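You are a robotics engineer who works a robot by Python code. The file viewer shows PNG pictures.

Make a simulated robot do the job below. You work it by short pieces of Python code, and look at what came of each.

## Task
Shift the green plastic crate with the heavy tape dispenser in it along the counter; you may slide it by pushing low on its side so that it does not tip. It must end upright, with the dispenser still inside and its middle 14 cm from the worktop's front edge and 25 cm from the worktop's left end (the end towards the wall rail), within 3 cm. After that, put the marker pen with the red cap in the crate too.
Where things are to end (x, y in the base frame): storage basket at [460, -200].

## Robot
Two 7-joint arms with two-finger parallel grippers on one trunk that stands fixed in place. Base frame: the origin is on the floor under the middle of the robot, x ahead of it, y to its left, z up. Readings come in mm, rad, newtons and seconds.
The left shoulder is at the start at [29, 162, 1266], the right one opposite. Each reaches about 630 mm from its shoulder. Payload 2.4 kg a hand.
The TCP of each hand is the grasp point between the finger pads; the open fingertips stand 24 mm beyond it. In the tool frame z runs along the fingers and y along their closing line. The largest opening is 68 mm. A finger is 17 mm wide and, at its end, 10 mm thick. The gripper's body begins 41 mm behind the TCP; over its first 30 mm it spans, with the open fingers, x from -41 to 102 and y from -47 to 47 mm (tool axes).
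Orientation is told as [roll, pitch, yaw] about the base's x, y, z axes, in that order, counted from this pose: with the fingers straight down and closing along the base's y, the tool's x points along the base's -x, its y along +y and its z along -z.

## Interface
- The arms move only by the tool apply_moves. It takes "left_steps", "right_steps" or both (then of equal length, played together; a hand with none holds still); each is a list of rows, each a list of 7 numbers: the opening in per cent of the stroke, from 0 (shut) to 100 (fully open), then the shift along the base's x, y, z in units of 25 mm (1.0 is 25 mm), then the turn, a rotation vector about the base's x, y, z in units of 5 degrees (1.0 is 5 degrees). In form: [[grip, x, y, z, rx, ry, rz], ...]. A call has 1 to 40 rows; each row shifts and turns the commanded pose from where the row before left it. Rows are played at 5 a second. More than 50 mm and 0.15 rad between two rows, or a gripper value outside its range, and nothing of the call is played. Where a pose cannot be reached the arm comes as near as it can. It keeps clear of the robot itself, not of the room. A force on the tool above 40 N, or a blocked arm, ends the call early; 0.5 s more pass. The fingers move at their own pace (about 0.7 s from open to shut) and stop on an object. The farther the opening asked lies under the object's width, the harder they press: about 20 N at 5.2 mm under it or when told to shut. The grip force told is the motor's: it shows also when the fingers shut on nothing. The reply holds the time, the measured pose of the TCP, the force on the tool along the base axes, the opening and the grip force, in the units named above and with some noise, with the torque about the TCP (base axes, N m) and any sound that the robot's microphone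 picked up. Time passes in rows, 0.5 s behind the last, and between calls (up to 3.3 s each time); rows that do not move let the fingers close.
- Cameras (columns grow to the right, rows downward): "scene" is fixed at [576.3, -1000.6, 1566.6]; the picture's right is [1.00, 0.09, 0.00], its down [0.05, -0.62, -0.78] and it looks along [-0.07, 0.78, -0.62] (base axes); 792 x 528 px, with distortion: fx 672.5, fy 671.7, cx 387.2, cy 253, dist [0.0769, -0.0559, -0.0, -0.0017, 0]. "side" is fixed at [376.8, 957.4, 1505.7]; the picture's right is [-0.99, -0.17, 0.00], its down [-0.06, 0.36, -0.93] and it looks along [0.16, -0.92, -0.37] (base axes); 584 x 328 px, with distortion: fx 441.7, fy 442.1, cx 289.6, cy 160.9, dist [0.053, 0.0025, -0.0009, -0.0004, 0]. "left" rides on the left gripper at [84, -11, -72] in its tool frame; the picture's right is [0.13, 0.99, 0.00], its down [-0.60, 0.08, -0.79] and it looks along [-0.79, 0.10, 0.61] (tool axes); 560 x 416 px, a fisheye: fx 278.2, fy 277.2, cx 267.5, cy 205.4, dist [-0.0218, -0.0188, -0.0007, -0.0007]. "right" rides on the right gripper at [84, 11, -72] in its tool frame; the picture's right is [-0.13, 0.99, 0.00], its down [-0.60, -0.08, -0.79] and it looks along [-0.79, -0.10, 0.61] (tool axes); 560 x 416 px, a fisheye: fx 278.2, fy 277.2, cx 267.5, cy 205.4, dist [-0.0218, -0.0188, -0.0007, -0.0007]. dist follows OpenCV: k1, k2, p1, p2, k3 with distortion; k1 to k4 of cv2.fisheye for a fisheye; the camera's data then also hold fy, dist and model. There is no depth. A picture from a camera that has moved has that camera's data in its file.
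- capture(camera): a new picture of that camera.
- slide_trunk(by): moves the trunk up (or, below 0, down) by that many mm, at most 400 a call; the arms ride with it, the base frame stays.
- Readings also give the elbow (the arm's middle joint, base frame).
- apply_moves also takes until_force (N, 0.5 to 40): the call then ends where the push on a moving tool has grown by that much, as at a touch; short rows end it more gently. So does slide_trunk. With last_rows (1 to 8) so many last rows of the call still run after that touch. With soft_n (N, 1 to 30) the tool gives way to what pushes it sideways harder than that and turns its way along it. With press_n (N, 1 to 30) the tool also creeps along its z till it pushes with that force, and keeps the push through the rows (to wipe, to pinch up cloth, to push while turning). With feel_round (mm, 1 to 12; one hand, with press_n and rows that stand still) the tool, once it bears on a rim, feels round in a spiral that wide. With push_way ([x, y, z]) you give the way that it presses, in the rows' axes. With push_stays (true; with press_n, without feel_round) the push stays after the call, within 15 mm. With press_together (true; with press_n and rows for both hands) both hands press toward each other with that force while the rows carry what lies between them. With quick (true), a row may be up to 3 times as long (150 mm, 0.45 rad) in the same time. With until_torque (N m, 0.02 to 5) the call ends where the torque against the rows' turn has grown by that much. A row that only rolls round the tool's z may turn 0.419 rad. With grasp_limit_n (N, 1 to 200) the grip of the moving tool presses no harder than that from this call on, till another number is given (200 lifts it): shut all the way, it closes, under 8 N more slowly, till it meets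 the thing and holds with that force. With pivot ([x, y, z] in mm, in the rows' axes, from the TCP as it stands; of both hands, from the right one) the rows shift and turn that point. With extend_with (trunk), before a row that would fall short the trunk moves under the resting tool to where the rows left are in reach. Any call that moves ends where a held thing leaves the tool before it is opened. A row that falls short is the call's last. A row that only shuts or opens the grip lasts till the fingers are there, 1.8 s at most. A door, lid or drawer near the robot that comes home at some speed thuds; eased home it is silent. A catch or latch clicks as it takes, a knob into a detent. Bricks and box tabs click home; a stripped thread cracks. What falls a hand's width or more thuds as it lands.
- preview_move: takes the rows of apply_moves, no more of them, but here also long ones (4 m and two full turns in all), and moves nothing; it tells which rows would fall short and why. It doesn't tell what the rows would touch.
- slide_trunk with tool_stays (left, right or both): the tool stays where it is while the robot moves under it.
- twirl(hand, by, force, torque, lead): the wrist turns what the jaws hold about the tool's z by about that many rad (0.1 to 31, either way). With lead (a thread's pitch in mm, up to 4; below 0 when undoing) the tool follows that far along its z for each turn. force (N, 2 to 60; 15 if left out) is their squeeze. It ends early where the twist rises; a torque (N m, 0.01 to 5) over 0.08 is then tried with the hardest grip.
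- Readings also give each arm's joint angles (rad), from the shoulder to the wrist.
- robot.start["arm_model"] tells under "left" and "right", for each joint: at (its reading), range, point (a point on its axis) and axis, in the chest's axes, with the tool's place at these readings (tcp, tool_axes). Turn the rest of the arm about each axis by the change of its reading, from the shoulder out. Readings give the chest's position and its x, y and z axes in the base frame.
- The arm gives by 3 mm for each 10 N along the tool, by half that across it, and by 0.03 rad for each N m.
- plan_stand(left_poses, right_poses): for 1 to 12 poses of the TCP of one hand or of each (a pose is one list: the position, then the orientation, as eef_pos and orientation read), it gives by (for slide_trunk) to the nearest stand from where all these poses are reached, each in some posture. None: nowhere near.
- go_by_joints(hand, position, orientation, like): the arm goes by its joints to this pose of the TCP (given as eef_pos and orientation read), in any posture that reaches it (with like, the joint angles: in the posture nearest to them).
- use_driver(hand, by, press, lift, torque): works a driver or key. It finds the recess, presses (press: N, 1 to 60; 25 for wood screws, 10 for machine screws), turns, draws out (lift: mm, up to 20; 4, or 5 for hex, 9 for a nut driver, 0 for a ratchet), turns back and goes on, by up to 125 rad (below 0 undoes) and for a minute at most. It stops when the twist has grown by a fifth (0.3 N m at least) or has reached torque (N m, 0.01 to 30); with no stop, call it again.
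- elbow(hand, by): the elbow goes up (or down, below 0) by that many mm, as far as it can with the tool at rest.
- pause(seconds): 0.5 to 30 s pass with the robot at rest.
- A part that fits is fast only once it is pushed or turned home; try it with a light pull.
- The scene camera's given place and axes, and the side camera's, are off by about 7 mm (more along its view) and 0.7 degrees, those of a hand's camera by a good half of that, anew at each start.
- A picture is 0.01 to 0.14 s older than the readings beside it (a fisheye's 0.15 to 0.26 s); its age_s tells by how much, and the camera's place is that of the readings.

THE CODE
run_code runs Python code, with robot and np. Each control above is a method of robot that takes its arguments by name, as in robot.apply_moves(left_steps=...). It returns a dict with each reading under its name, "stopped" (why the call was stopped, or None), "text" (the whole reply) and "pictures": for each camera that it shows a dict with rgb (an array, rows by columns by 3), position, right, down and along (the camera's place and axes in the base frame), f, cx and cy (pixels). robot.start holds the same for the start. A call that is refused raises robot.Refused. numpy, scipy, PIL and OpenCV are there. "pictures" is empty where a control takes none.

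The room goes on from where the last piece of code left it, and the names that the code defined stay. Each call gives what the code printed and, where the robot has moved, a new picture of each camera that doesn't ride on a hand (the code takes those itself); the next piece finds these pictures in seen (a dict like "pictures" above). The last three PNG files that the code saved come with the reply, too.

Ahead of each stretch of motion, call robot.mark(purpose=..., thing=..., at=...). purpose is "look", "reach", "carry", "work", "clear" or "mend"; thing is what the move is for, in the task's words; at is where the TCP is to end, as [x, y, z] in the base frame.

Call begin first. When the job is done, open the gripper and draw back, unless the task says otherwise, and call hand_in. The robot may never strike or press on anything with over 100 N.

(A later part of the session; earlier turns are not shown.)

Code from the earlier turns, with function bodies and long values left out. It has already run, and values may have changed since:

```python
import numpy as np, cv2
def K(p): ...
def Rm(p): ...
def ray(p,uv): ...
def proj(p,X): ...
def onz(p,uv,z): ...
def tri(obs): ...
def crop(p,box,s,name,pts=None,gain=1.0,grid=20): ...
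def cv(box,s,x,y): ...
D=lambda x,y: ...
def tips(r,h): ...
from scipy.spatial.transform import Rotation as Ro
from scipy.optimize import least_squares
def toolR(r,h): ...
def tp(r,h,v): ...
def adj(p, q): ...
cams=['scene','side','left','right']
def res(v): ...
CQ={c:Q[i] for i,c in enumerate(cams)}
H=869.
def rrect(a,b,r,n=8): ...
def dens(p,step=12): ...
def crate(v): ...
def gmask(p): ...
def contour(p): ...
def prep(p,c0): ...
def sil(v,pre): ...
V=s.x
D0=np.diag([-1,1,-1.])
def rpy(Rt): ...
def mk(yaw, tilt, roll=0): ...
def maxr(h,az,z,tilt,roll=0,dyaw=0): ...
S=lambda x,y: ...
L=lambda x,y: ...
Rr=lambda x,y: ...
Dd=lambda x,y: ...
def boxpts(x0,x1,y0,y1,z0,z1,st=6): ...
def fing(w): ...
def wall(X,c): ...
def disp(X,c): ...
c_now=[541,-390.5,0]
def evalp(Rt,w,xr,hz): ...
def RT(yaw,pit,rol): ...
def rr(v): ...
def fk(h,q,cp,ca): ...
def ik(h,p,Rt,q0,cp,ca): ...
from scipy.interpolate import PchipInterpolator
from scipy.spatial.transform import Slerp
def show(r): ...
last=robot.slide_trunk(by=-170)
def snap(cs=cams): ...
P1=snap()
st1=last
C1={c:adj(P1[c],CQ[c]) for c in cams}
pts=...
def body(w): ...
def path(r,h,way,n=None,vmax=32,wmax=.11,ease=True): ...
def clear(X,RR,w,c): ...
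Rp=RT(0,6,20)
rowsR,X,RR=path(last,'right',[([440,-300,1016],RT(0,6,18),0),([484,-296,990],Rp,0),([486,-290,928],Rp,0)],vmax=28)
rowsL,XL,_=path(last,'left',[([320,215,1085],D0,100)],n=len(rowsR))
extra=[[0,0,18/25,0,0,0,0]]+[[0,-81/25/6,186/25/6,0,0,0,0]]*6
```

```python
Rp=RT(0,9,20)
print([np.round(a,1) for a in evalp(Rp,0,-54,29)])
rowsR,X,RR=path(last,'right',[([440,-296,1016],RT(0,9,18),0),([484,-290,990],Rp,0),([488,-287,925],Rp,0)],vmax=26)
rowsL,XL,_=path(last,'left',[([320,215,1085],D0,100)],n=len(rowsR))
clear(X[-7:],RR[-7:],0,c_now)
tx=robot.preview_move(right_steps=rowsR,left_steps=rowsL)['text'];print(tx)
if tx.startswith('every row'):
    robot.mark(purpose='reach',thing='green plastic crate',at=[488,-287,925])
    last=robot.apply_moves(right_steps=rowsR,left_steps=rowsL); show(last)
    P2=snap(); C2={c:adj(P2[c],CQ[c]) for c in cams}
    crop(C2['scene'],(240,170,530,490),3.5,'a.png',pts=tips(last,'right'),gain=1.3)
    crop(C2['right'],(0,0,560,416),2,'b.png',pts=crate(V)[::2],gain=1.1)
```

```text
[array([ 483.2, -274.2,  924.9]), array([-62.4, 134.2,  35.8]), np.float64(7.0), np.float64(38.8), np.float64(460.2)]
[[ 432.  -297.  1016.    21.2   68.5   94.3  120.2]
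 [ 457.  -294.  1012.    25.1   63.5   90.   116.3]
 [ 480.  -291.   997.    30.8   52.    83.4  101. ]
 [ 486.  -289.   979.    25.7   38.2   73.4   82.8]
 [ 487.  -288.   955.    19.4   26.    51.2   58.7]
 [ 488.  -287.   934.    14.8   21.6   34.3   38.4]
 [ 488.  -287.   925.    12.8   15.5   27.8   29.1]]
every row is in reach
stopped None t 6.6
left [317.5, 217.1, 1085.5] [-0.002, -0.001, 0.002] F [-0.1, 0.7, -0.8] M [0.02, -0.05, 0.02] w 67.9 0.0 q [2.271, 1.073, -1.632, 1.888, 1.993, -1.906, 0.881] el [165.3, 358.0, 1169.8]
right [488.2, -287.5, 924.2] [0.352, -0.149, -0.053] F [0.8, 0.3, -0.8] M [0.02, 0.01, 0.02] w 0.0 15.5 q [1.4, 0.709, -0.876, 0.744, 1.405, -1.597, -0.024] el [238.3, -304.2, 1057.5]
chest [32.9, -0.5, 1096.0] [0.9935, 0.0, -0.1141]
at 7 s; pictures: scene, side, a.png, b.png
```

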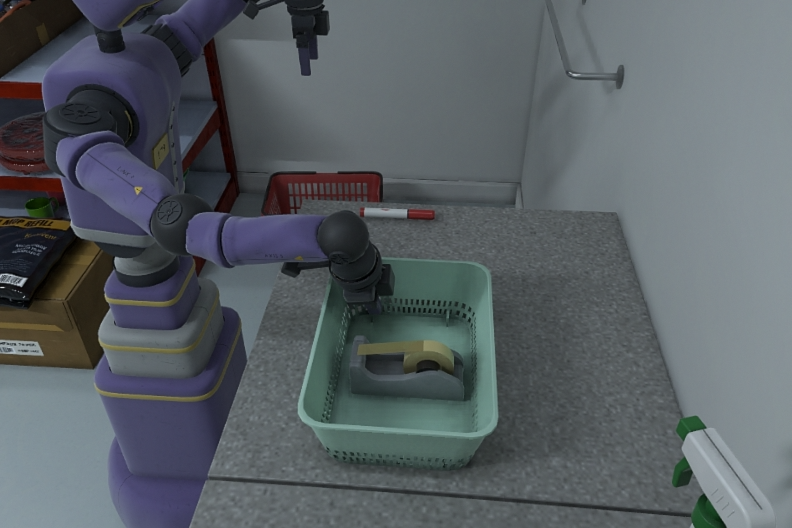

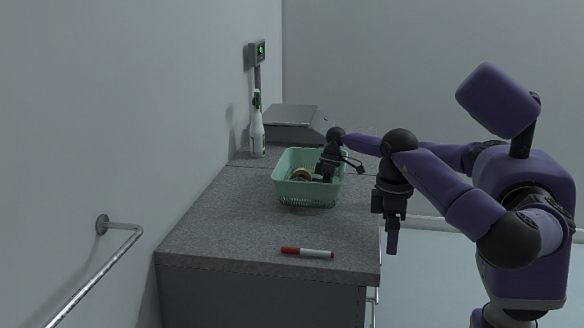

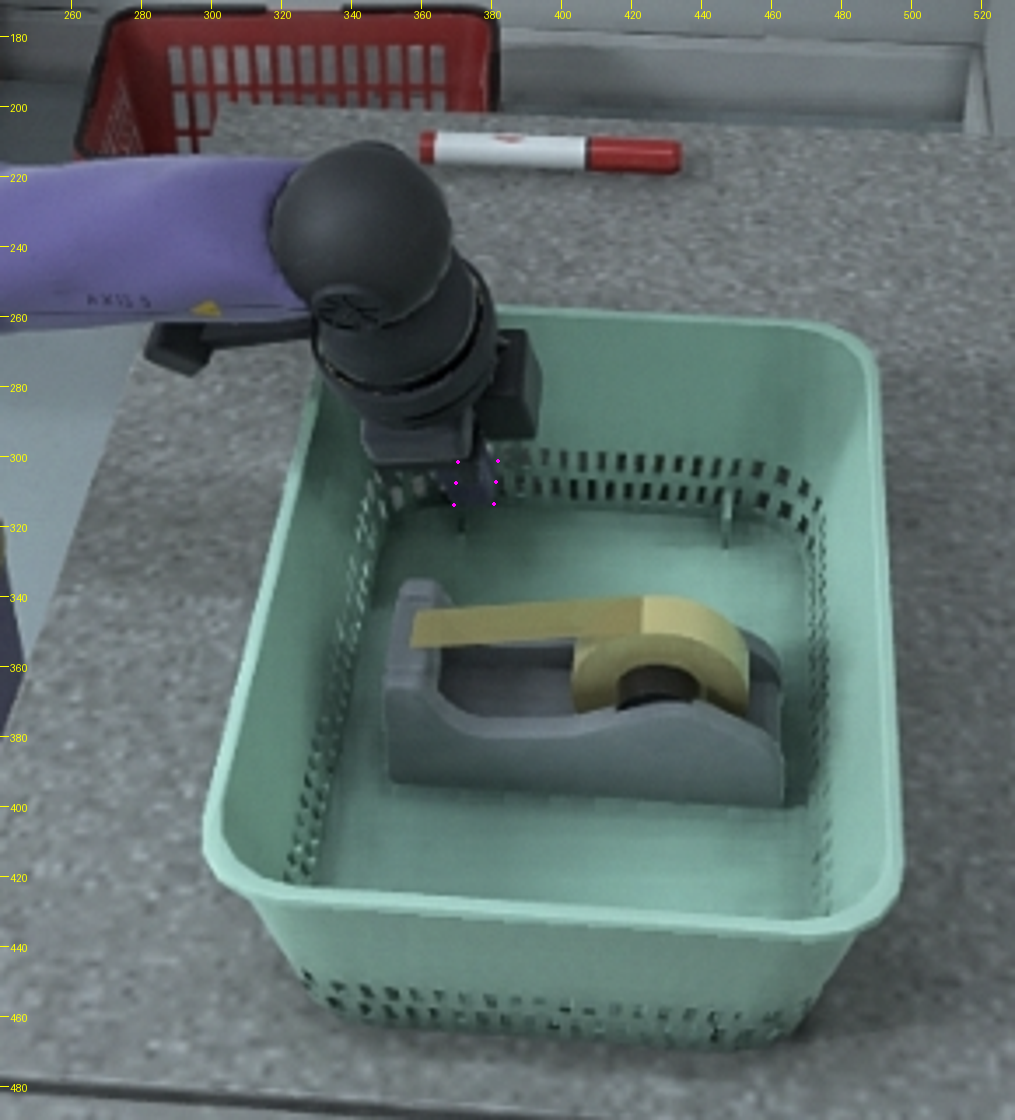

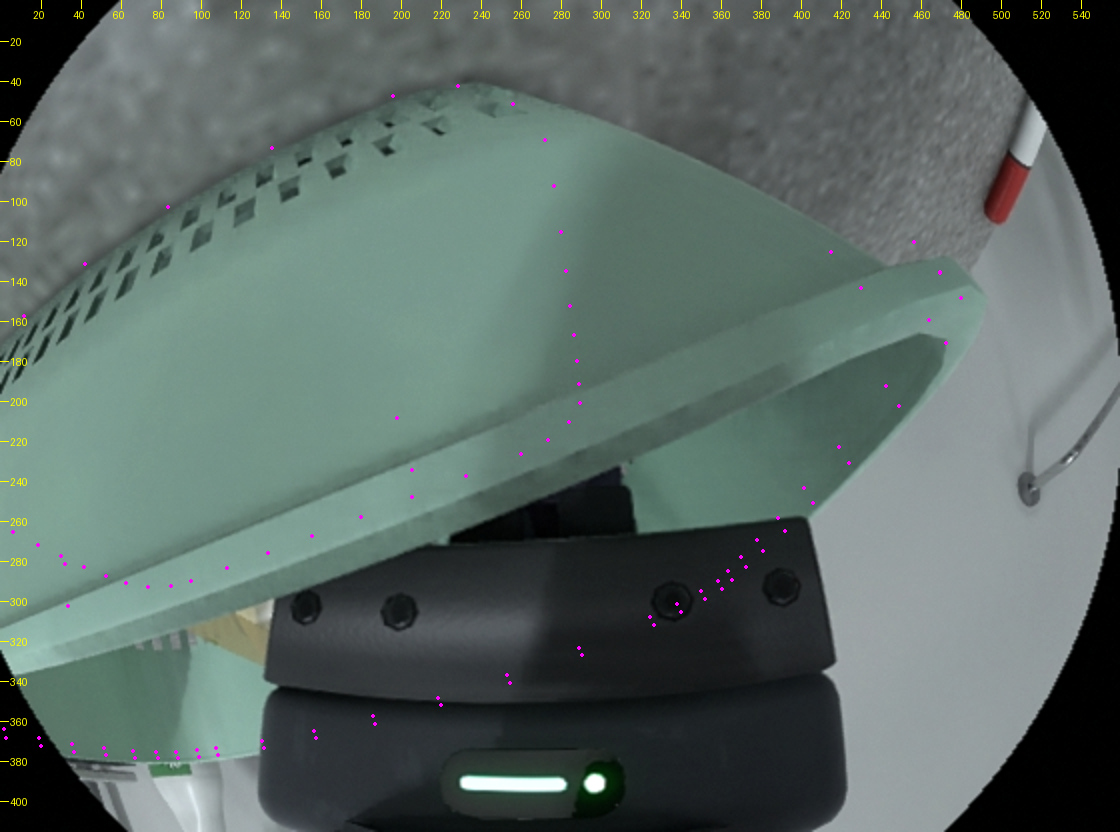

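```python
def line(d,prof,g=0):
    prof=np.array(prof,float);prof/=prof.sum(); return [[g]+list(map(float,np.array(d)*k/25))+[0,0,0] for k in prof]
robot.mark(purpose='work',thing='green plastic crate',at=[402,-87,925])
last=robot.apply_moves(right_steps=line([-43,100,0.5],[5,6,6,8,11,12,12,12,12,10,6])); show(last)
def fitcrate(Cs,use,c0):
    pre=[prep(Cs[c],np.array([c0[0],c0[1],920.])) for c in use]
    f=lambda v:sil(np.r_[v,V[3:]],pre)
    v=np.array(c0,float)
    for fs in(5,2,1): v=least_squares(f,v,loss='cauchy',f_scale=fs,x_scale=[1,1,.01]).x
    return v,np.median(abs(f(v)))
P3=snap(); C3={c:adj(P3[c],CQ[c]) for c in cams}
c_now,e=fitcrate(C3,['scene','side','left'],[503,-303,0]);print(c_now,np.degrees(c_now[2]),e)
crop(C3['scene'],(240,150,530,470),3.5,'a.png',pts=np.vstack([crate(np.r_[c_now,V[3:]])[::2],tips(last,'right')]),gain=1.3)
crop(C3['right'],(0,0,560,416),2,'b.png',gain=1.1)
```

```text
stopped None t 9.7
left [317.8, 217.0, 1085.4] [-0.002, -0.001, 0.002] F [0.0, 0.2, -0.1] M [-0.02, 0.02, 0.0] w 67.9 0.0 q [2.271, 1.073, -1.632, 1.887, 1.993, -1.908, 0.88] el [161.8, 361.3, 1166.2]
right [443.4, -186.4, 924.6] [0.35, -0.149, -0.053] F [0.2, -1.3, -1.4] M [-0.03, -0.04, 0.0] w 0.0 15.4 q [1.21, 0.827, -0.885, 1.492, 1.438, -1.539, 0.557] el [210.6, -328.6, 1027.5]
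chest [32.9, -0.5, 1095.6] [0.9934, 0.0, -0.1144]
[ 502.98063917 -308.25953452   -0.027028  ] -1.5485905053690179 1.2932111418615193
at 10 s; pictures: scene, side, a.png, b.png
```

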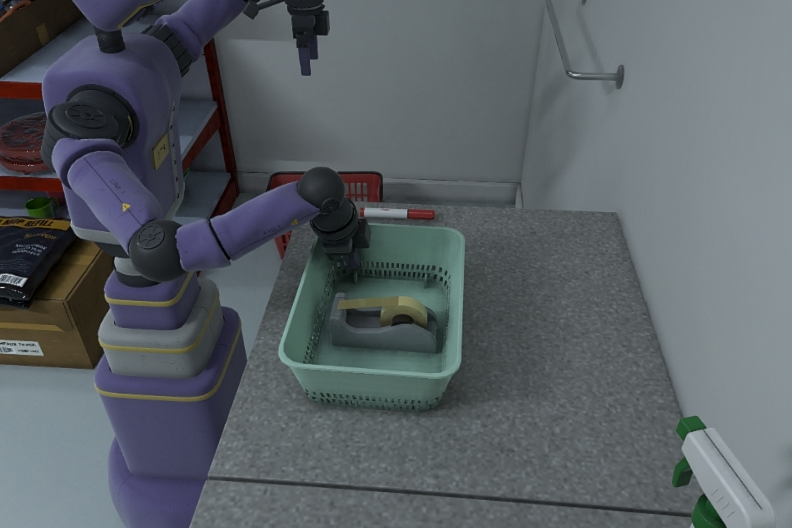

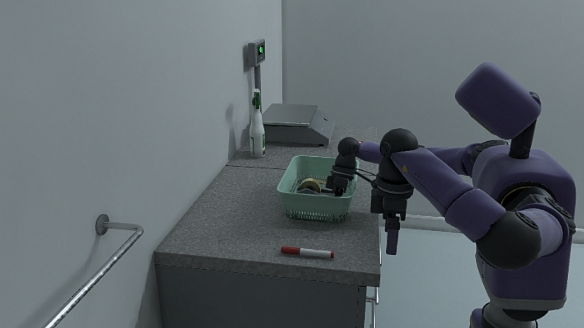

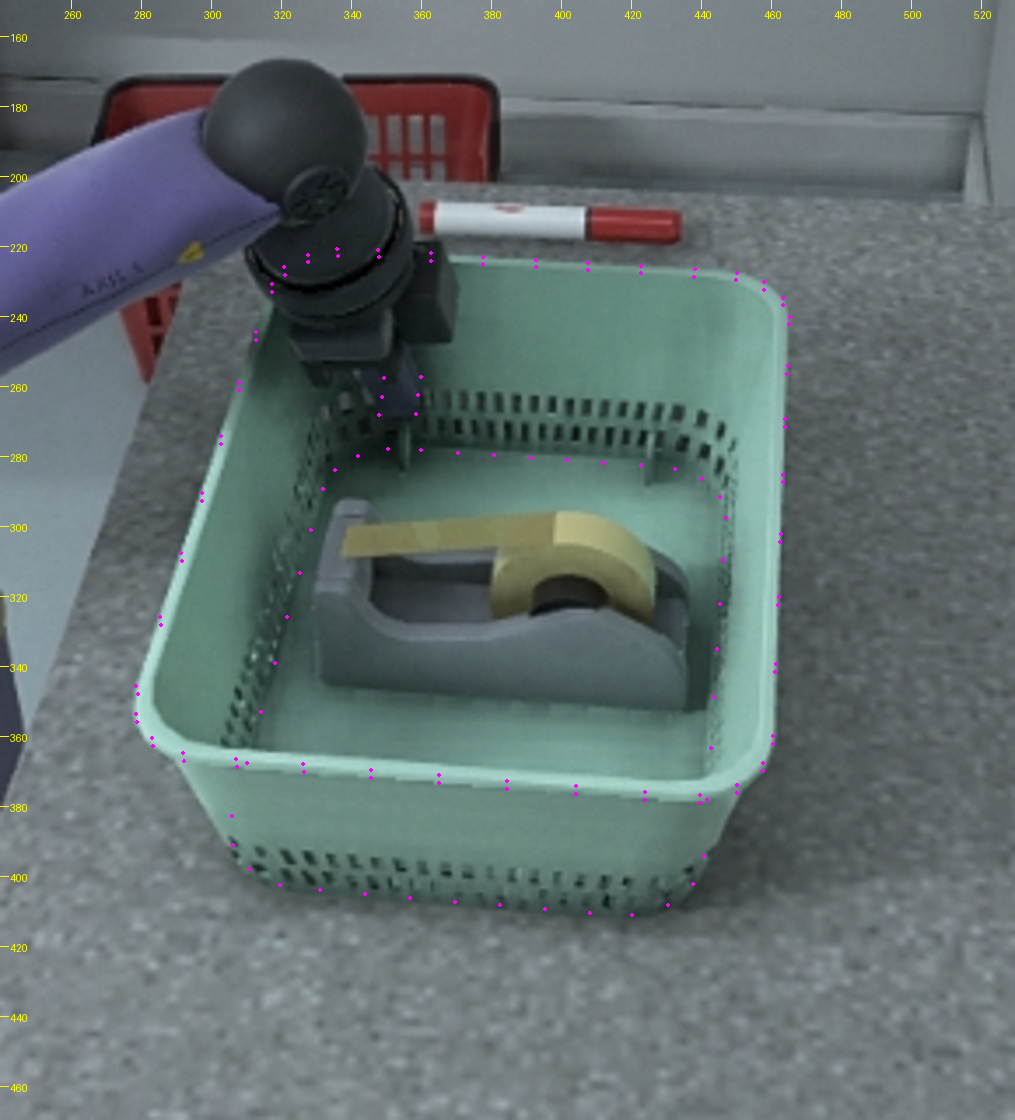

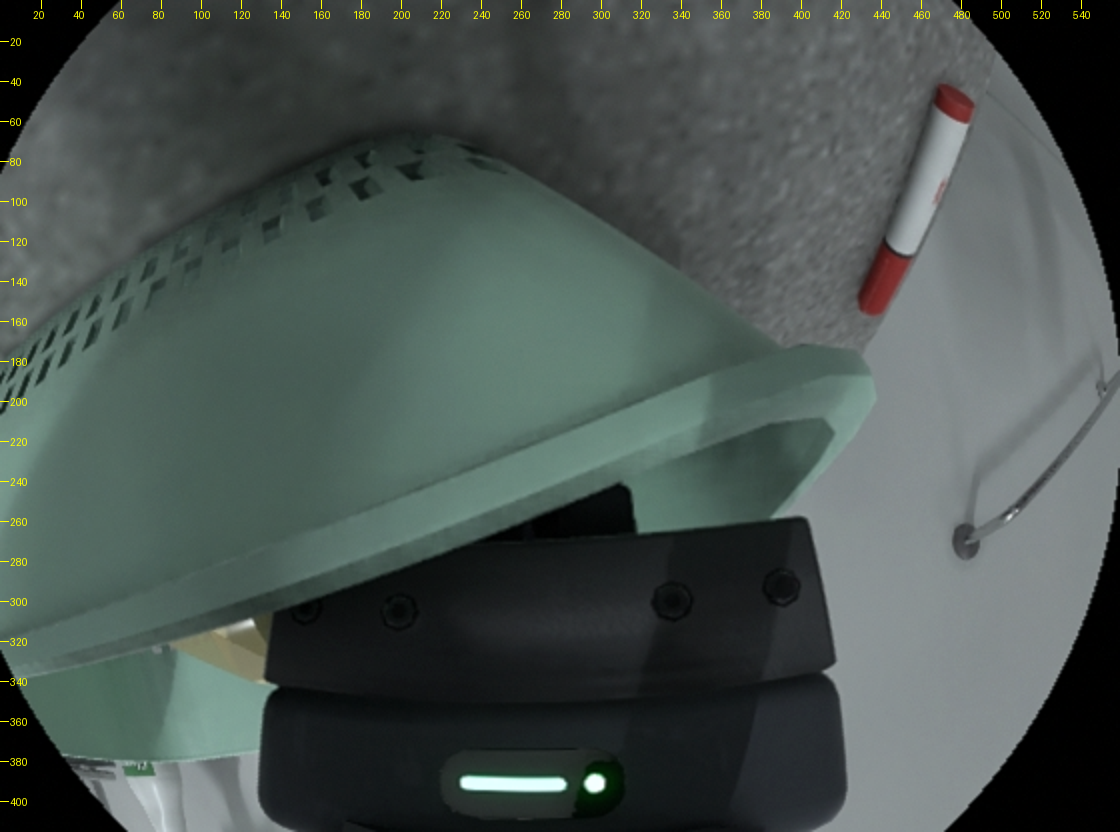

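```python
robot.mark(purpose='work',thing='green plastic crate',at=[400,-82,925])
rows=line([-43.5,104.5,0],[5,9,12,13,13,13,12,10,7,4])
tx=robot.preview_move(right_steps=rows)['text'];print(tx)
if tx.startswith('every row'):
    last=robot.apply_moves(right_steps=rows); show(last)
P4=snap(); C4={c:adj(P4[c],CQ[c]) for c in cams}
for use in (['scene'],['side'],['left'],['scene','side','left']):
    c_now,e=fitcrate(C4,use,[460,-203,-.04]);print(use,c_now,np.degrees(c_now[2]),e)
mkp=np.array([[433.5,0.3,878],[570,1,878]])
crop(C4['scene'],(240,130,530,400),3.5,'a.png',pts=np.vstack([crate(np.r_[c_now,V[3:]])[::2],tips(last,'right')]),gain=1.3)
crop(C4['side'],(260,130,400,280),7,'b.png',pts=np.vstack([crate(np.r_[c_now,V[3:]])[::2],mkp]),gain=1.4)
crop(C4['left'],(0,20,280,250),4,'c.png',pts=np.vstack([crate(np.r_[c_now,V[3:]])[::2],mkp]),gain=1.3)
```

```text
every row is in reach
stopped None t 11.9
left [318.2, 217.9, 1083.8] [-0.002, -0.001, 0.002] F [0.4, 0.3, -0.2] M [0.02, 0.01, 0.0] w 67.9 0.1 q [2.271, 1.073, -1.632, 1.887, 1.993, -1.908, 0.88] el [161.8, 361.3, 1166.2]
right [398.8, -82.5, 925.2] [0.35, -0.149, -0.053] F [0.5, -2.0, -1.6] M [-0.06, -0.04, -0.03] w 0.0 16.3 q [1.18, 0.684, -0.948, 1.836, 1.312, -1.553, 1.007] el [231.4, -297.5, 1011.7]
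chest [32.8, -1.1, 1095.6] [0.9934, -0.0001, -0.1143]
['scene'] [ 456.83454764 -203.11918219   -0.04203315] -2.4083223692292606 2.951242376263309
['side'] [ 456.82880185 -225.32583549   -0.07681769] -4.401329618560614 3.2291483855087932
['left'] [ 456.1389583  -210.62004023   -0.04882706] -2.797584514569352 1.3137702171548753
['scene', 'side', 'left'] [ 456.88240569 -207.15680107   -0.04202816] -2.4080362651019205 3.6703600692113625
at 12 s; pictures: scene, side, a.png, b.png, c.png
```

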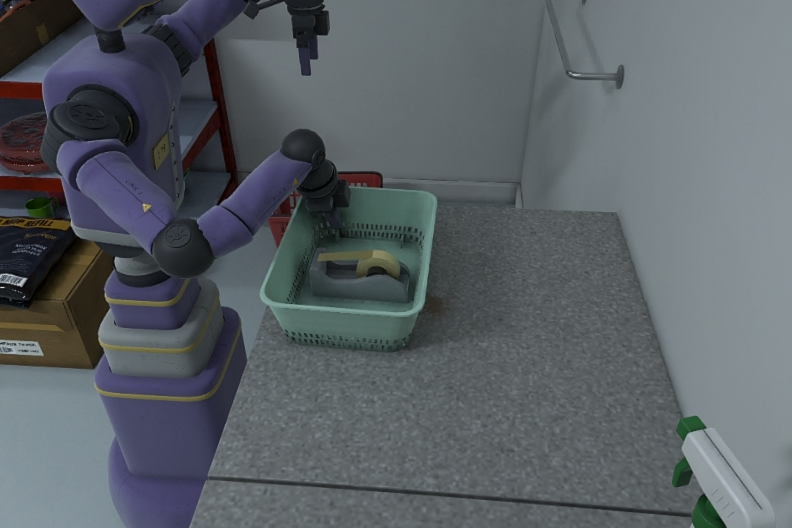

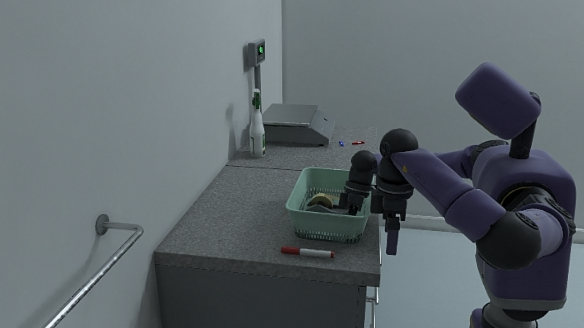

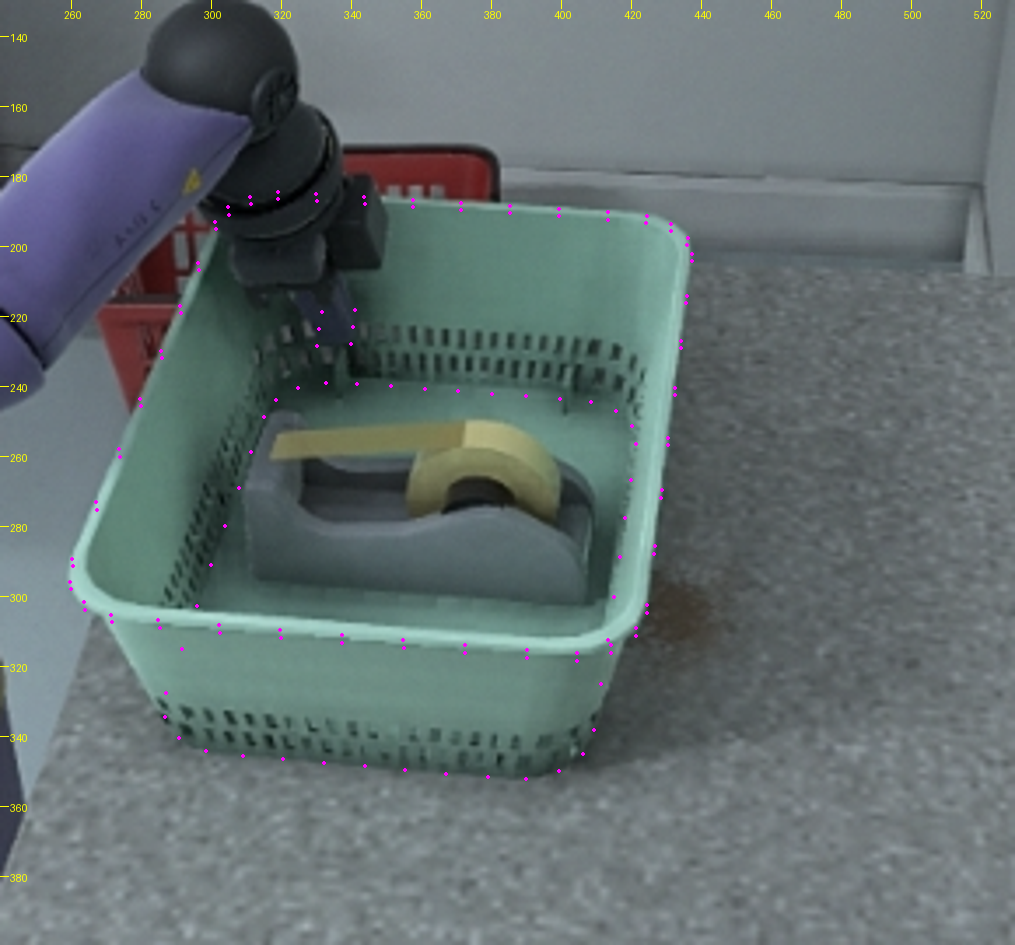

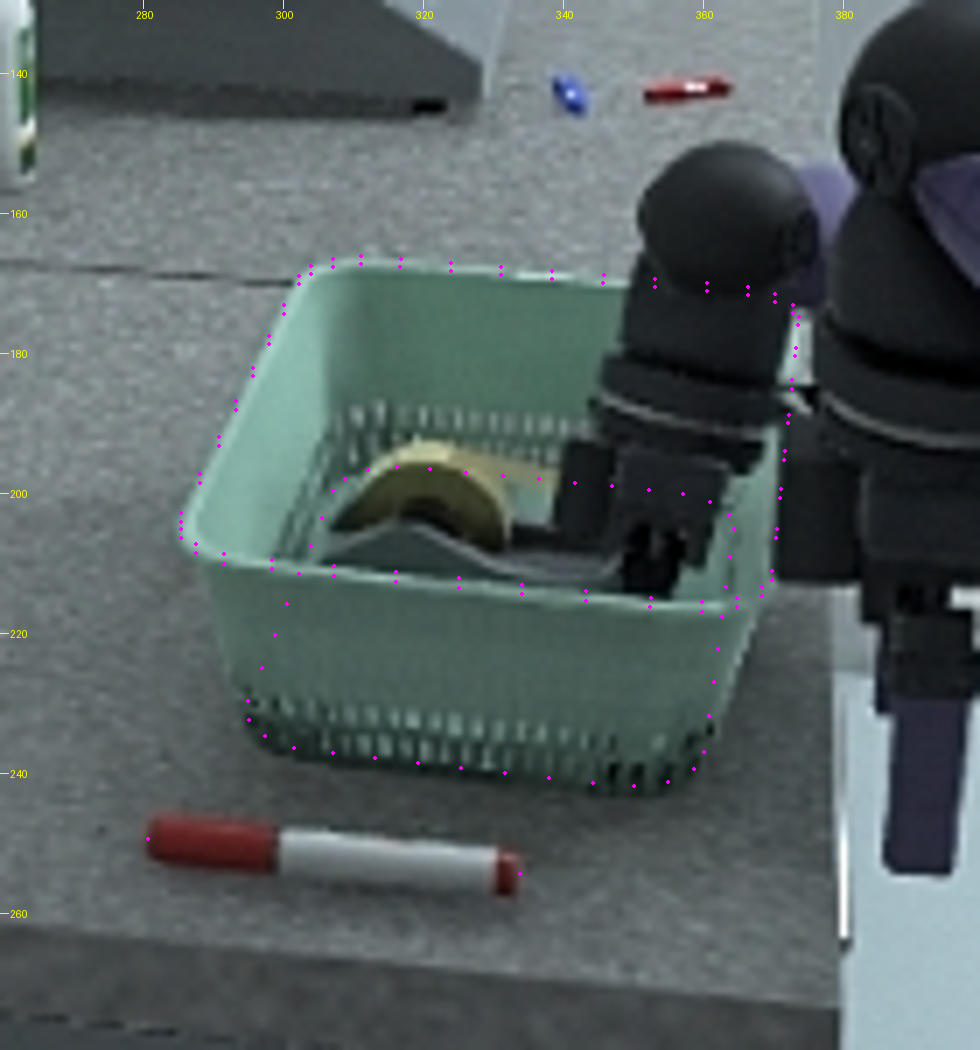

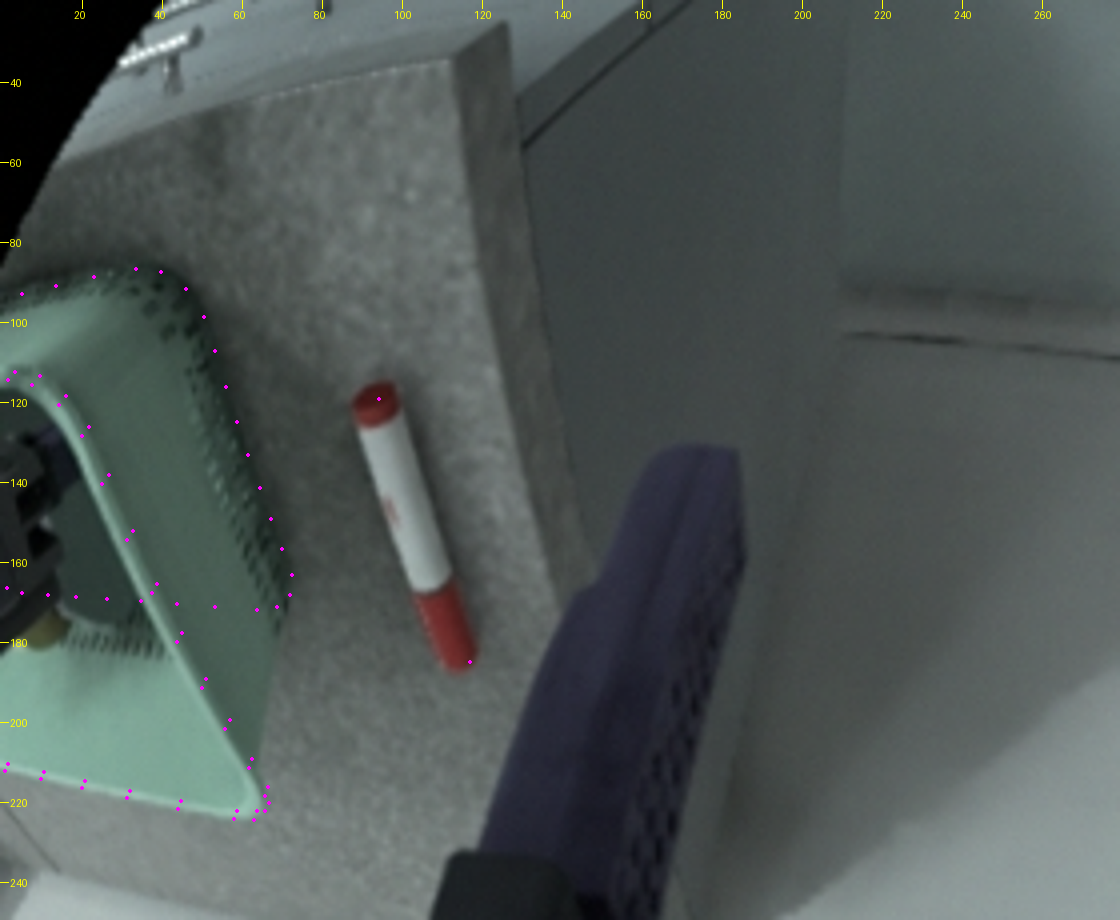

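```python
c_now=np.array([457,-204.5,-.04])
Rl=toolR(st1,'left');pl=np.array(st1['left_eef_pos'])
for uv in[(147,320),(230,378),(280,297),(200,235),(390,256),(500,215),(555,345),(570,535),(855,503),(600,613)]:
    o,d=ray(C1['scene'],cv((230,0),7,*uv)); o=Rl.T@(o-pl);d=Rl.T@d
    print(uv,[(o+d*(y-o[1])/d[1]).round() for y in(-20,-26)])
def mkpts(gx,Rg):
    # marker surface in tool frame when gripped at x=gx with the tips 3 mm over the worktop
    F=fing(19)@Rg.T; tip=Rg@[0,0,18]; p=np.array([gx-tip[0],-tip[1],H+3-F[:,2].min()])
    th=np.linspace(0,2*np.pi,16); M=np.vstack([np.c_[np.full(16,x),9.7*np.cos(th),H+9.7+9.7*np.sin(th)] for x in np.linspace(433.5,570,8)])
    return p,(M-p)@Rg
for gx,pit in[(468,3),(475,5),(485,8),(495,10),(504,13),(512,16)]:
    Rg=RT(0,pit,-2); p,M=mkpts(gx,Rg); wr=p-166*Rg[:,2]
    print('grip',gx,pit,p.round(1),'reach',np.linalg.norm(wr-[47.5,-160,1094]).round(),'rim',wall(body(40)@Rg.T+p,c_now)[0].min().round(1))
    for pp in sorted({pit,pit//2,0}):
        best=None
        for xr in range(-60,45,3):
            Rq=RT(-2,pp,0); A=np.vstack([M,fing(30)])@Rq.T
            q=np.array([c_now[0]+3+xr,c_now[1]+76,H+5-A[:,2].min()])
            a=wall(A+q,c_now)[0].min(); b=wall(body(32)@Rq.T+q,c_now)[0].min(); ins=wall(A+q,c_now)[1].max()
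            if ins<0 and(best is None or min(a,b)>best[0]): best=(min(a,b),xr,a,b,disp(body(32)@Rq.T+q,c_now),q[2])
        print('   place pitch',pp,np.round(best,1))
```

```text
(147, 320) [array([108., -20., -79.]), array([107., -26., -81.])]
(230, 378) [array([ 92., -20., -67.]), array([ 91., -26., -69.])]
(280, 297) [array([ 79., -20., -85.]), array([ 78., -26., -87.])]
(200, 235) [array([ 95., -20., -97.]), array([ 93., -26., -99.])]
(390, 256) [array([ 55., -20., -94.]), array([ 53., -26., -96.])]
(500, 215) [array([  31.,  -20., -103.]), array([  29.,  -26., -106.])]
(555, 345) [array([ 22., -20., -76.]), array([ 20., -26., -79.])]
(570, 535) [array([ 22., -20., -34.]), array([ 21., -26., -37.])]
(855, 503) [array([-41., -20., -43.]), array([-42., -26., -46.])]
(600, 613) [array([ 17., -20., -16.]), array([ 15., -26., -19.])]
grip 468 3 [467.1   0.6 897.1] reach 444.0 rim 9.3
   place pitch 0 [ 11.2 -45.   11.2  12.6  18.  907.4]
   place pitch 1 [ 11.3 -45.   11.3  13.8  17.5 905.6]
   place pitch 3 [  9.8 -45.   11.3   9.8  13.1 902.1]
grip 475 5 [473.4   0.6 897.3] reach 445.0 rim 9.5
   place pitch 0 [  7.8 -42.    7.8   9.5  19.3 910.6]
   place pitch 2 [  8.8 -39.   10.8   8.8  18.1 907.3]
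   place pitch 5 [  7.7 -42.    8.    7.7  12.5 902.3]
grip 485 8 [482.5   0.6 897.6] reach 445.0 rim 10.0
   place pitch 0 [  4.9 -36.    4.9   5.7  21.6 914.5]
   place pitch 4 [  5.1 -33.    7.8   5.1  18.5 908.6]
   place pitch 8 [  3.6 -36.    4.9   3.6  11.4 902.6]
grip 495 10 [491.9   0.6 897.8] reach 449.0 rim 10.1
   place pitch 0 [  7.    9.    9.    7.   20.3 915.9]
   place pitch 5 [  1.4 -30.    1.4   3.1  18.8 909.5]
   place pitch 10 [ -0.1 -30.    1.5  -0.1  10.6 902.8]
grip 504 13 [500.    0.6 898. ] reach 448.0 rim 10.1
   place pitch 0 [ 12.3  15.   12.3  12.6  21.1 918. ]
   place pitch 6 [  5.4  18.    6.    5.4  19.5 911.3]
   place pitch 13 [ -0.9  18.    1.9  -0.9  10.1 903. ]
grip 512 16 [507.    0.6 898.1] reach 447.0 rim 10.4
   place pitch 0 [ 15.8  18.   17.5  15.8  21.8 919.3]
   place pitch 8 [  7.7  24.    7.7   9.2  19.7 911.6]
   place pitch 16 [ -0.5  27.    0.   -0.5   9.  903.1]
at 12 s; pictures: none, as the robot has not moved
```

```python
Rg=RT(0,3,-2)
rows,X,RR=path(last,'right',[([403,-85,985],RT(0,8,15),0),([428,-52,1016],RT(0,6,7),56),([461,-4,996],RT(0,3.5,-1),56),([467,1,950],Rg,56)],vmax=22,wmax=.09)
clear(X,RR,0,c_now); clear(X[4:],RR[4:],38,c_now);print([r[0] for r in rows])
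tx=robot.preview_move(right_steps=rows+[[56,0,0,-53/25,0,0,0]])['text'];print(tx)
```

```text
[[ 399.   -82.   925.    -0.2    5.3   41.7   29.3]
 [ 399.   -83.   933.    -0.5   12.6   45.6   37.1]
 [ 399.   -84.   950.     4.5   19.3   57.8   54.4]
 [ 401.   -85.   972.     9.9   34.3   77.1   76.1]
 [ 404.   -84.   990.    13.3   53.1   94.6   94. ]
 [ 414.   -71.  1007.    16.3   66.6  112.4  111.5]
 [ 427.   -53.  1016.    22.5   73.   131.9  121.1]
 [ 440.   -34.  1013.    21.6   69.8  147.3  118.8]
 [ 454.   -14.  1005.    30.8   66.5  162.6  111.4]
 [ 462.    -4.   995.    37.8   62.8  167.6  100.9]
 [ 465.    -0.   976.    39.6   49.5  159.9   82.4]
 [ 467.     1.   958.    41.2   32.6  152.3   64.5]
 [ 467.     1.   950.    41.7   24.9  148.9   56.3]]
[[ 404.   -84.   990.     4.5   52.6   75.8   89.4]
 [ 414.   -71.  1007.    18.    67.1   94.4  108. ]
 [ 427.   -53.  1016.    24.7   73.4  114.3  118.7]
 [ 440.   -34.  1013.    19.    69.3  129.5  117.4]
 [ 454.   -14.  1005.    15.    62.5  144.9  110.9]
 [ 462.    -4.   995.    19.    55.4  151.1  100.6]
 [ 465.    -0.   976.    20.9   39.7  150.3   81.9]
 [ 467.     1.   958.    22.1   26.4  149.7   63.9]
 [ 467.     1.   950.    22.8   21.9  148.9   55.6]]
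[0.0, 0.0, 0.0, 56.0, 56.0, 56.0, 56.0, 56.0, 56.0, 56.0, 56.0, 56.0]
every row is in reach
at 12 s; pictures: scene, side
```

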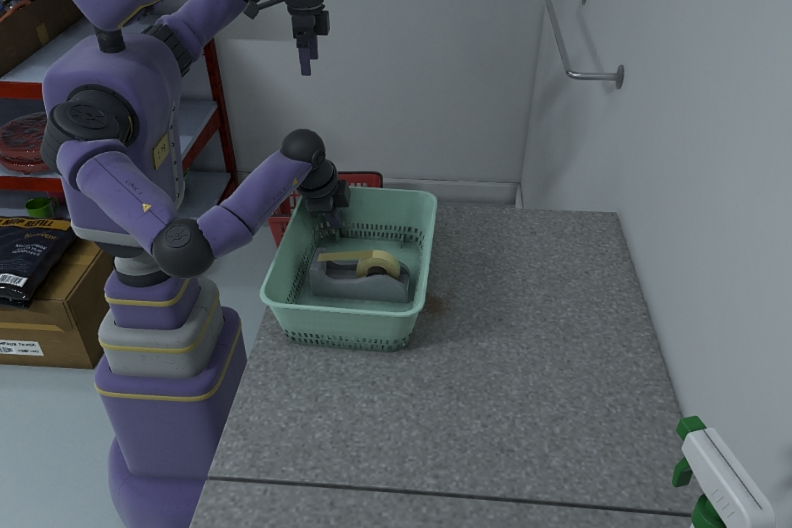

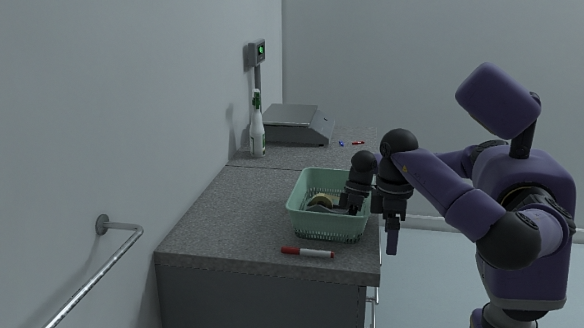

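```python
rows,X,RR=path(last,'right',[([401,-87,945],RT(0,9,19),0),([405,-86,988],RT(0,8,15),0),([428,-52,1016],RT(0,6,7),56),([461,-4,996],RT(0,3.5,-1),56),([467,1,950],Rg,56)],vmax=22,wmax=.09)
for i in range(5): rows[i][0]=0.
robot.mark(purpose='reach',thing='marker pen with the red cap',at=[467,1,897])
last=robot.apply_moves(right_steps=rows); show(last)
P5=snap(); C5={c:adj(P5[c],CQ[c]) for c in cams}; st5=last
for use in (['scene'],['scene','side','left']):
    cc,e=fitcrate(C5,use,c_now);print(use,cc,np.degrees(cc[2]),e)
crop(C5['scene'],(240,100,530,400),3.5,'a.png',pts=np.vstack([crate(np.r_[c_now,V[3:]])[::2]]),gain=1.3)
mk3=np.array([[433.5,0.3,878],[522,0,878.7],[570,1,878]])
crop(C5['right'],(130,20,430,300),3.5,'b.png',pts=np.vstack([mk3,tips(last,'right'),tips(last,'right')-[0,0,53]]),gain=1.2)
crop(C5['left'],(0,80,150,230),7,'c.png',pts=np.vstack([mk3,tips(last,'right')]),gain=1.5)
```

```text
stopped None t 15.5
left [316.1, 218.0, 1085.3] [-0.004, -0.001, 0.002] F [0.1, -0.2, 0.6] M [-0.02, 0.0, 0.04] w 67.9 0.2 q [2.272, 1.072, -1.632, 1.888, 1.995, -1.906, 0.883] el [161.8, 361.3, 1166.2]
right [467.2, 1.1, 950.1] [-0.03, -0.049, 0.002] F [-0.1, -0.5, -0.2] M [-0.01, -0.02, 0.02] w 38.3 0.1 q [1.641, 0.019, -1.342, 0.874, 1.332, -1.703, 0.827] el [287.5, -143.3, 1090.5]
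chest [34.1, 1.5, 1096.6] [0.9934, -0.0002, -0.1146]
['scene'] [ 456.78379647 -204.8084498    -0.04135391] -2.3694047838227017 0.7155811263423075
['scene', 'side', 'left'] [ 456.41815751 -205.79087622   -0.03627713] -2.0785264944455095 1.1958359634093796
at 16 s; pictures: scene, side, a.png, b.png, c.png
```

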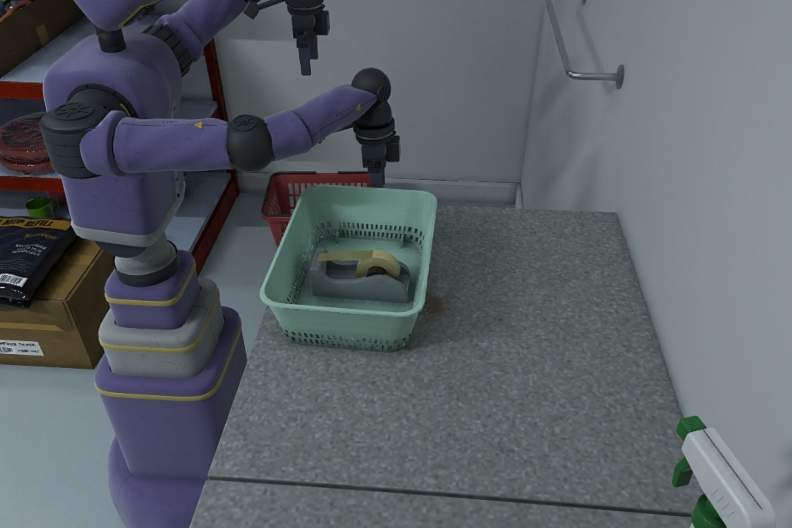

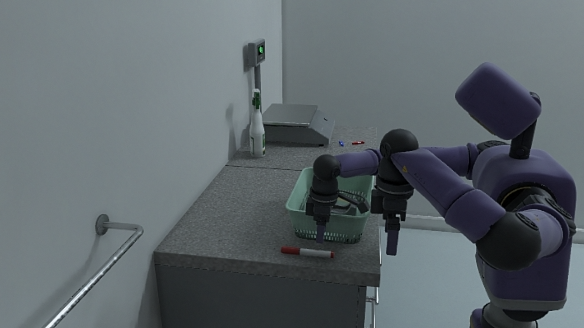

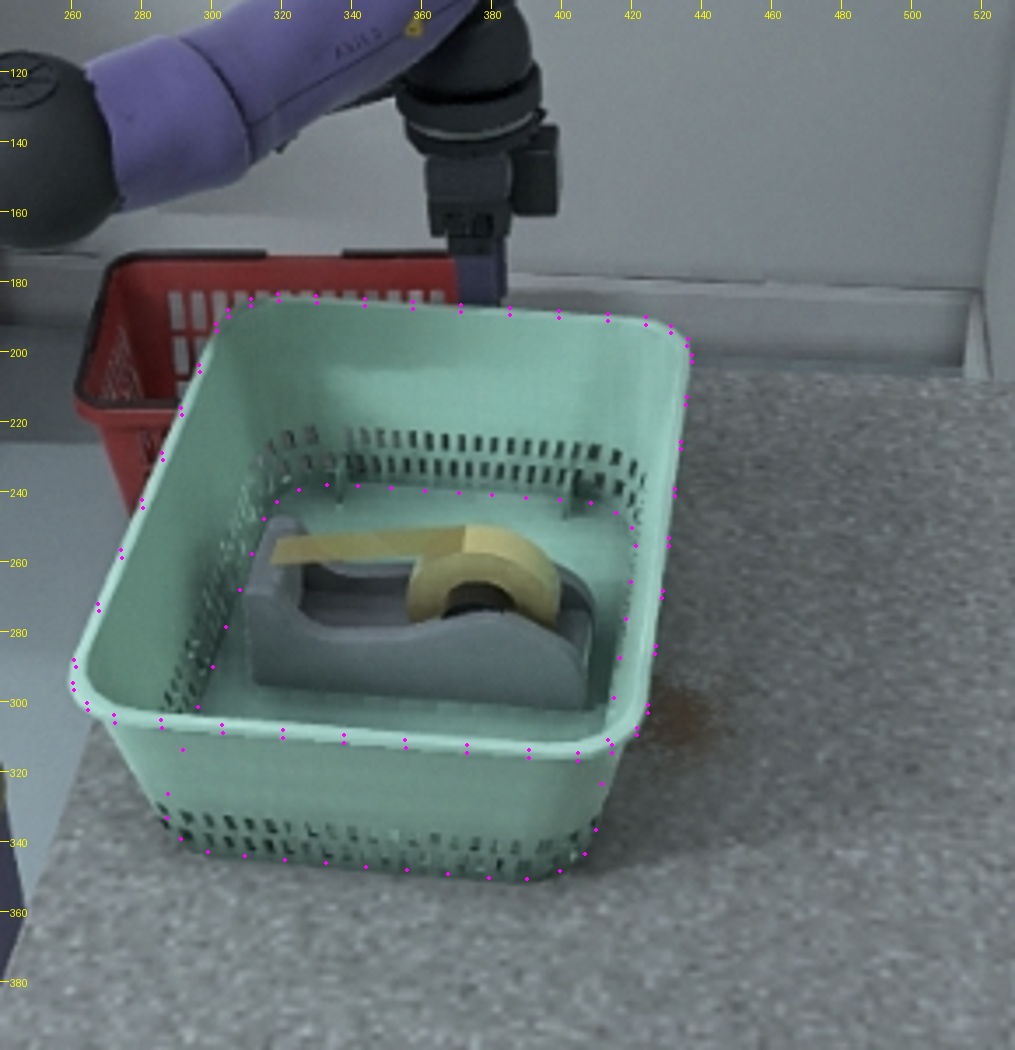

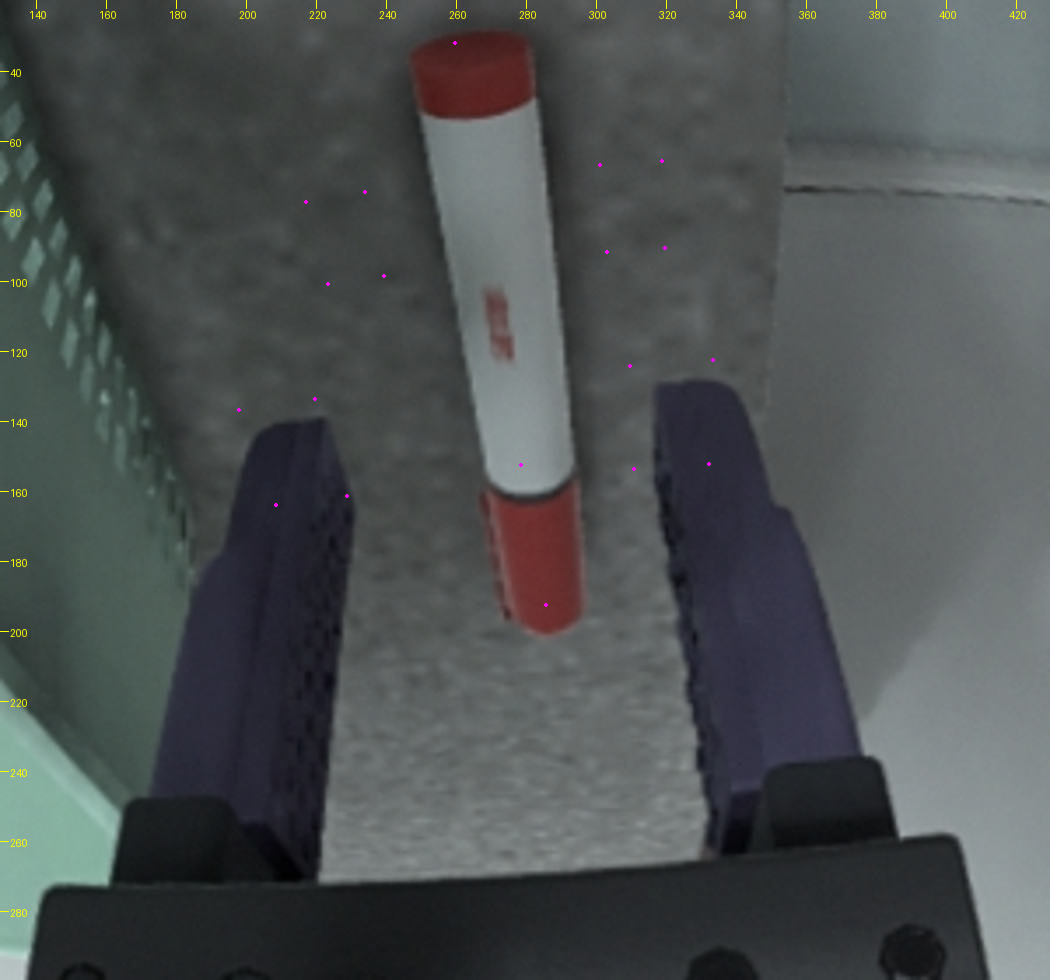

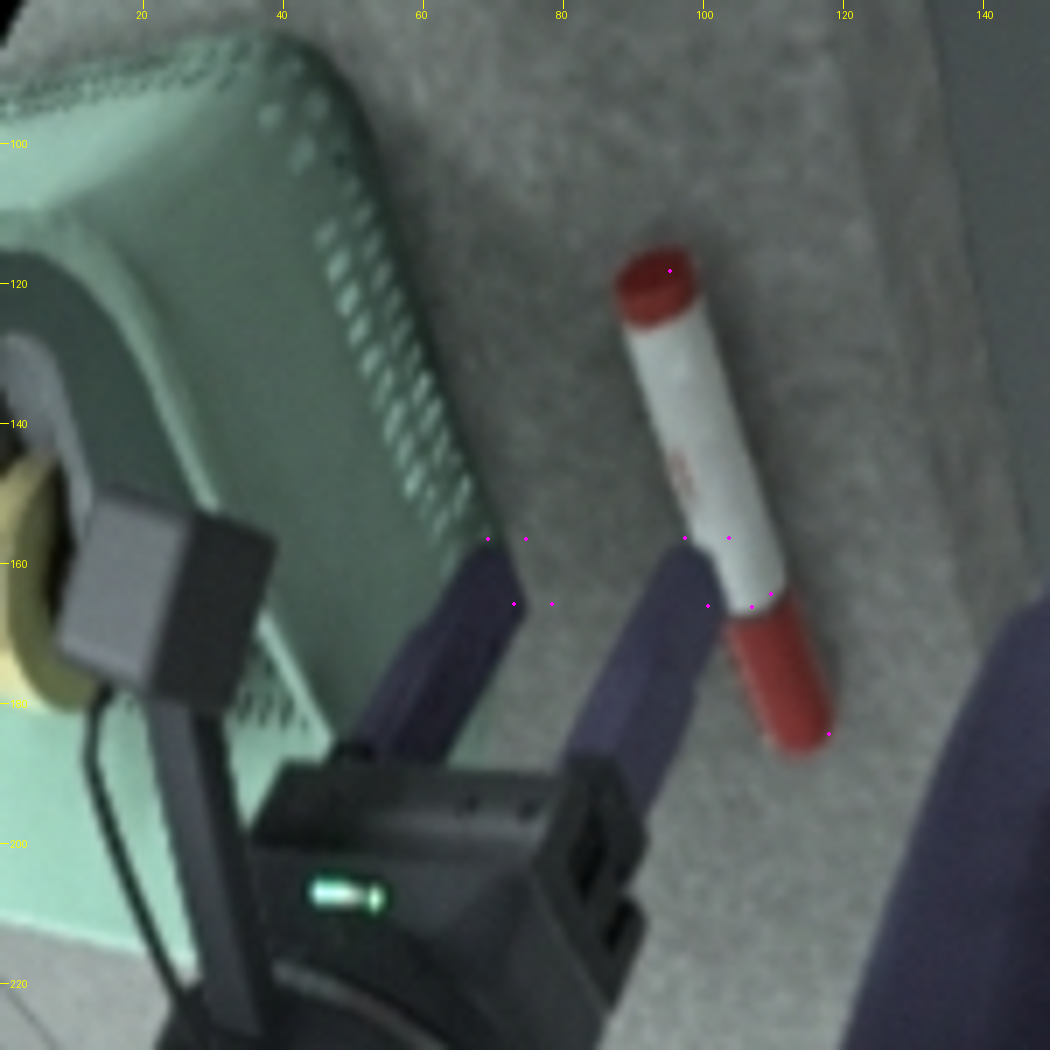

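```python
rows,X,RR=path(last,'right',[([467.5,1,897.8],Rg,56)],vmax=14)
rows+= [[56,0,0,0,0,0,0],[0,0,0,0,0,0,0]]
robot.mark(purpose='reach',thing='marker pen with the red cap',at=[467,1,898])
last=robot.apply_moves(right_steps=rows,grasp_limit_n=15); show(last)
P6=snap(); C6={c:adj(P6[c],CQ[c]) for c in cams}; st6=last
crop(C6['right'],(60,20,480,320),2.5,'b.png',pts=mk3,gain=1.2)
crop(C6['left'],(0,80,150,230),7,'c.png',gain=1.5)
```

```text
stopped None t 18.2
left [316.1, 218.1, 1085.3] [-0.002, -0.001, 0.002] F [0.0, -0.2, 1.1] M [0.0, -0.03, -0.01] w 67.9 0.0 q [2.272, 1.072, -1.63, 1.888, 1.995, -1.908, 0.883] el [161.8, 361.3, 1166.2]
right [467.5, 0.4, 898.4] [-0.037, -0.05, 0.001] F [0.0, 0.4, 0.0] M [-0.02, 0.0, 0.01] w 16.0 15.5 q [1.529, 0.01, -1.375, 0.855, 1.264, -1.604, 0.82] el [285.5, -137.7, 1062.9]
chest [34.2, 1.6, 1096.6] [0.9934, -0.0002, -0.1146]
at 18 s; pictures: scene, side, b.png, c.png
```

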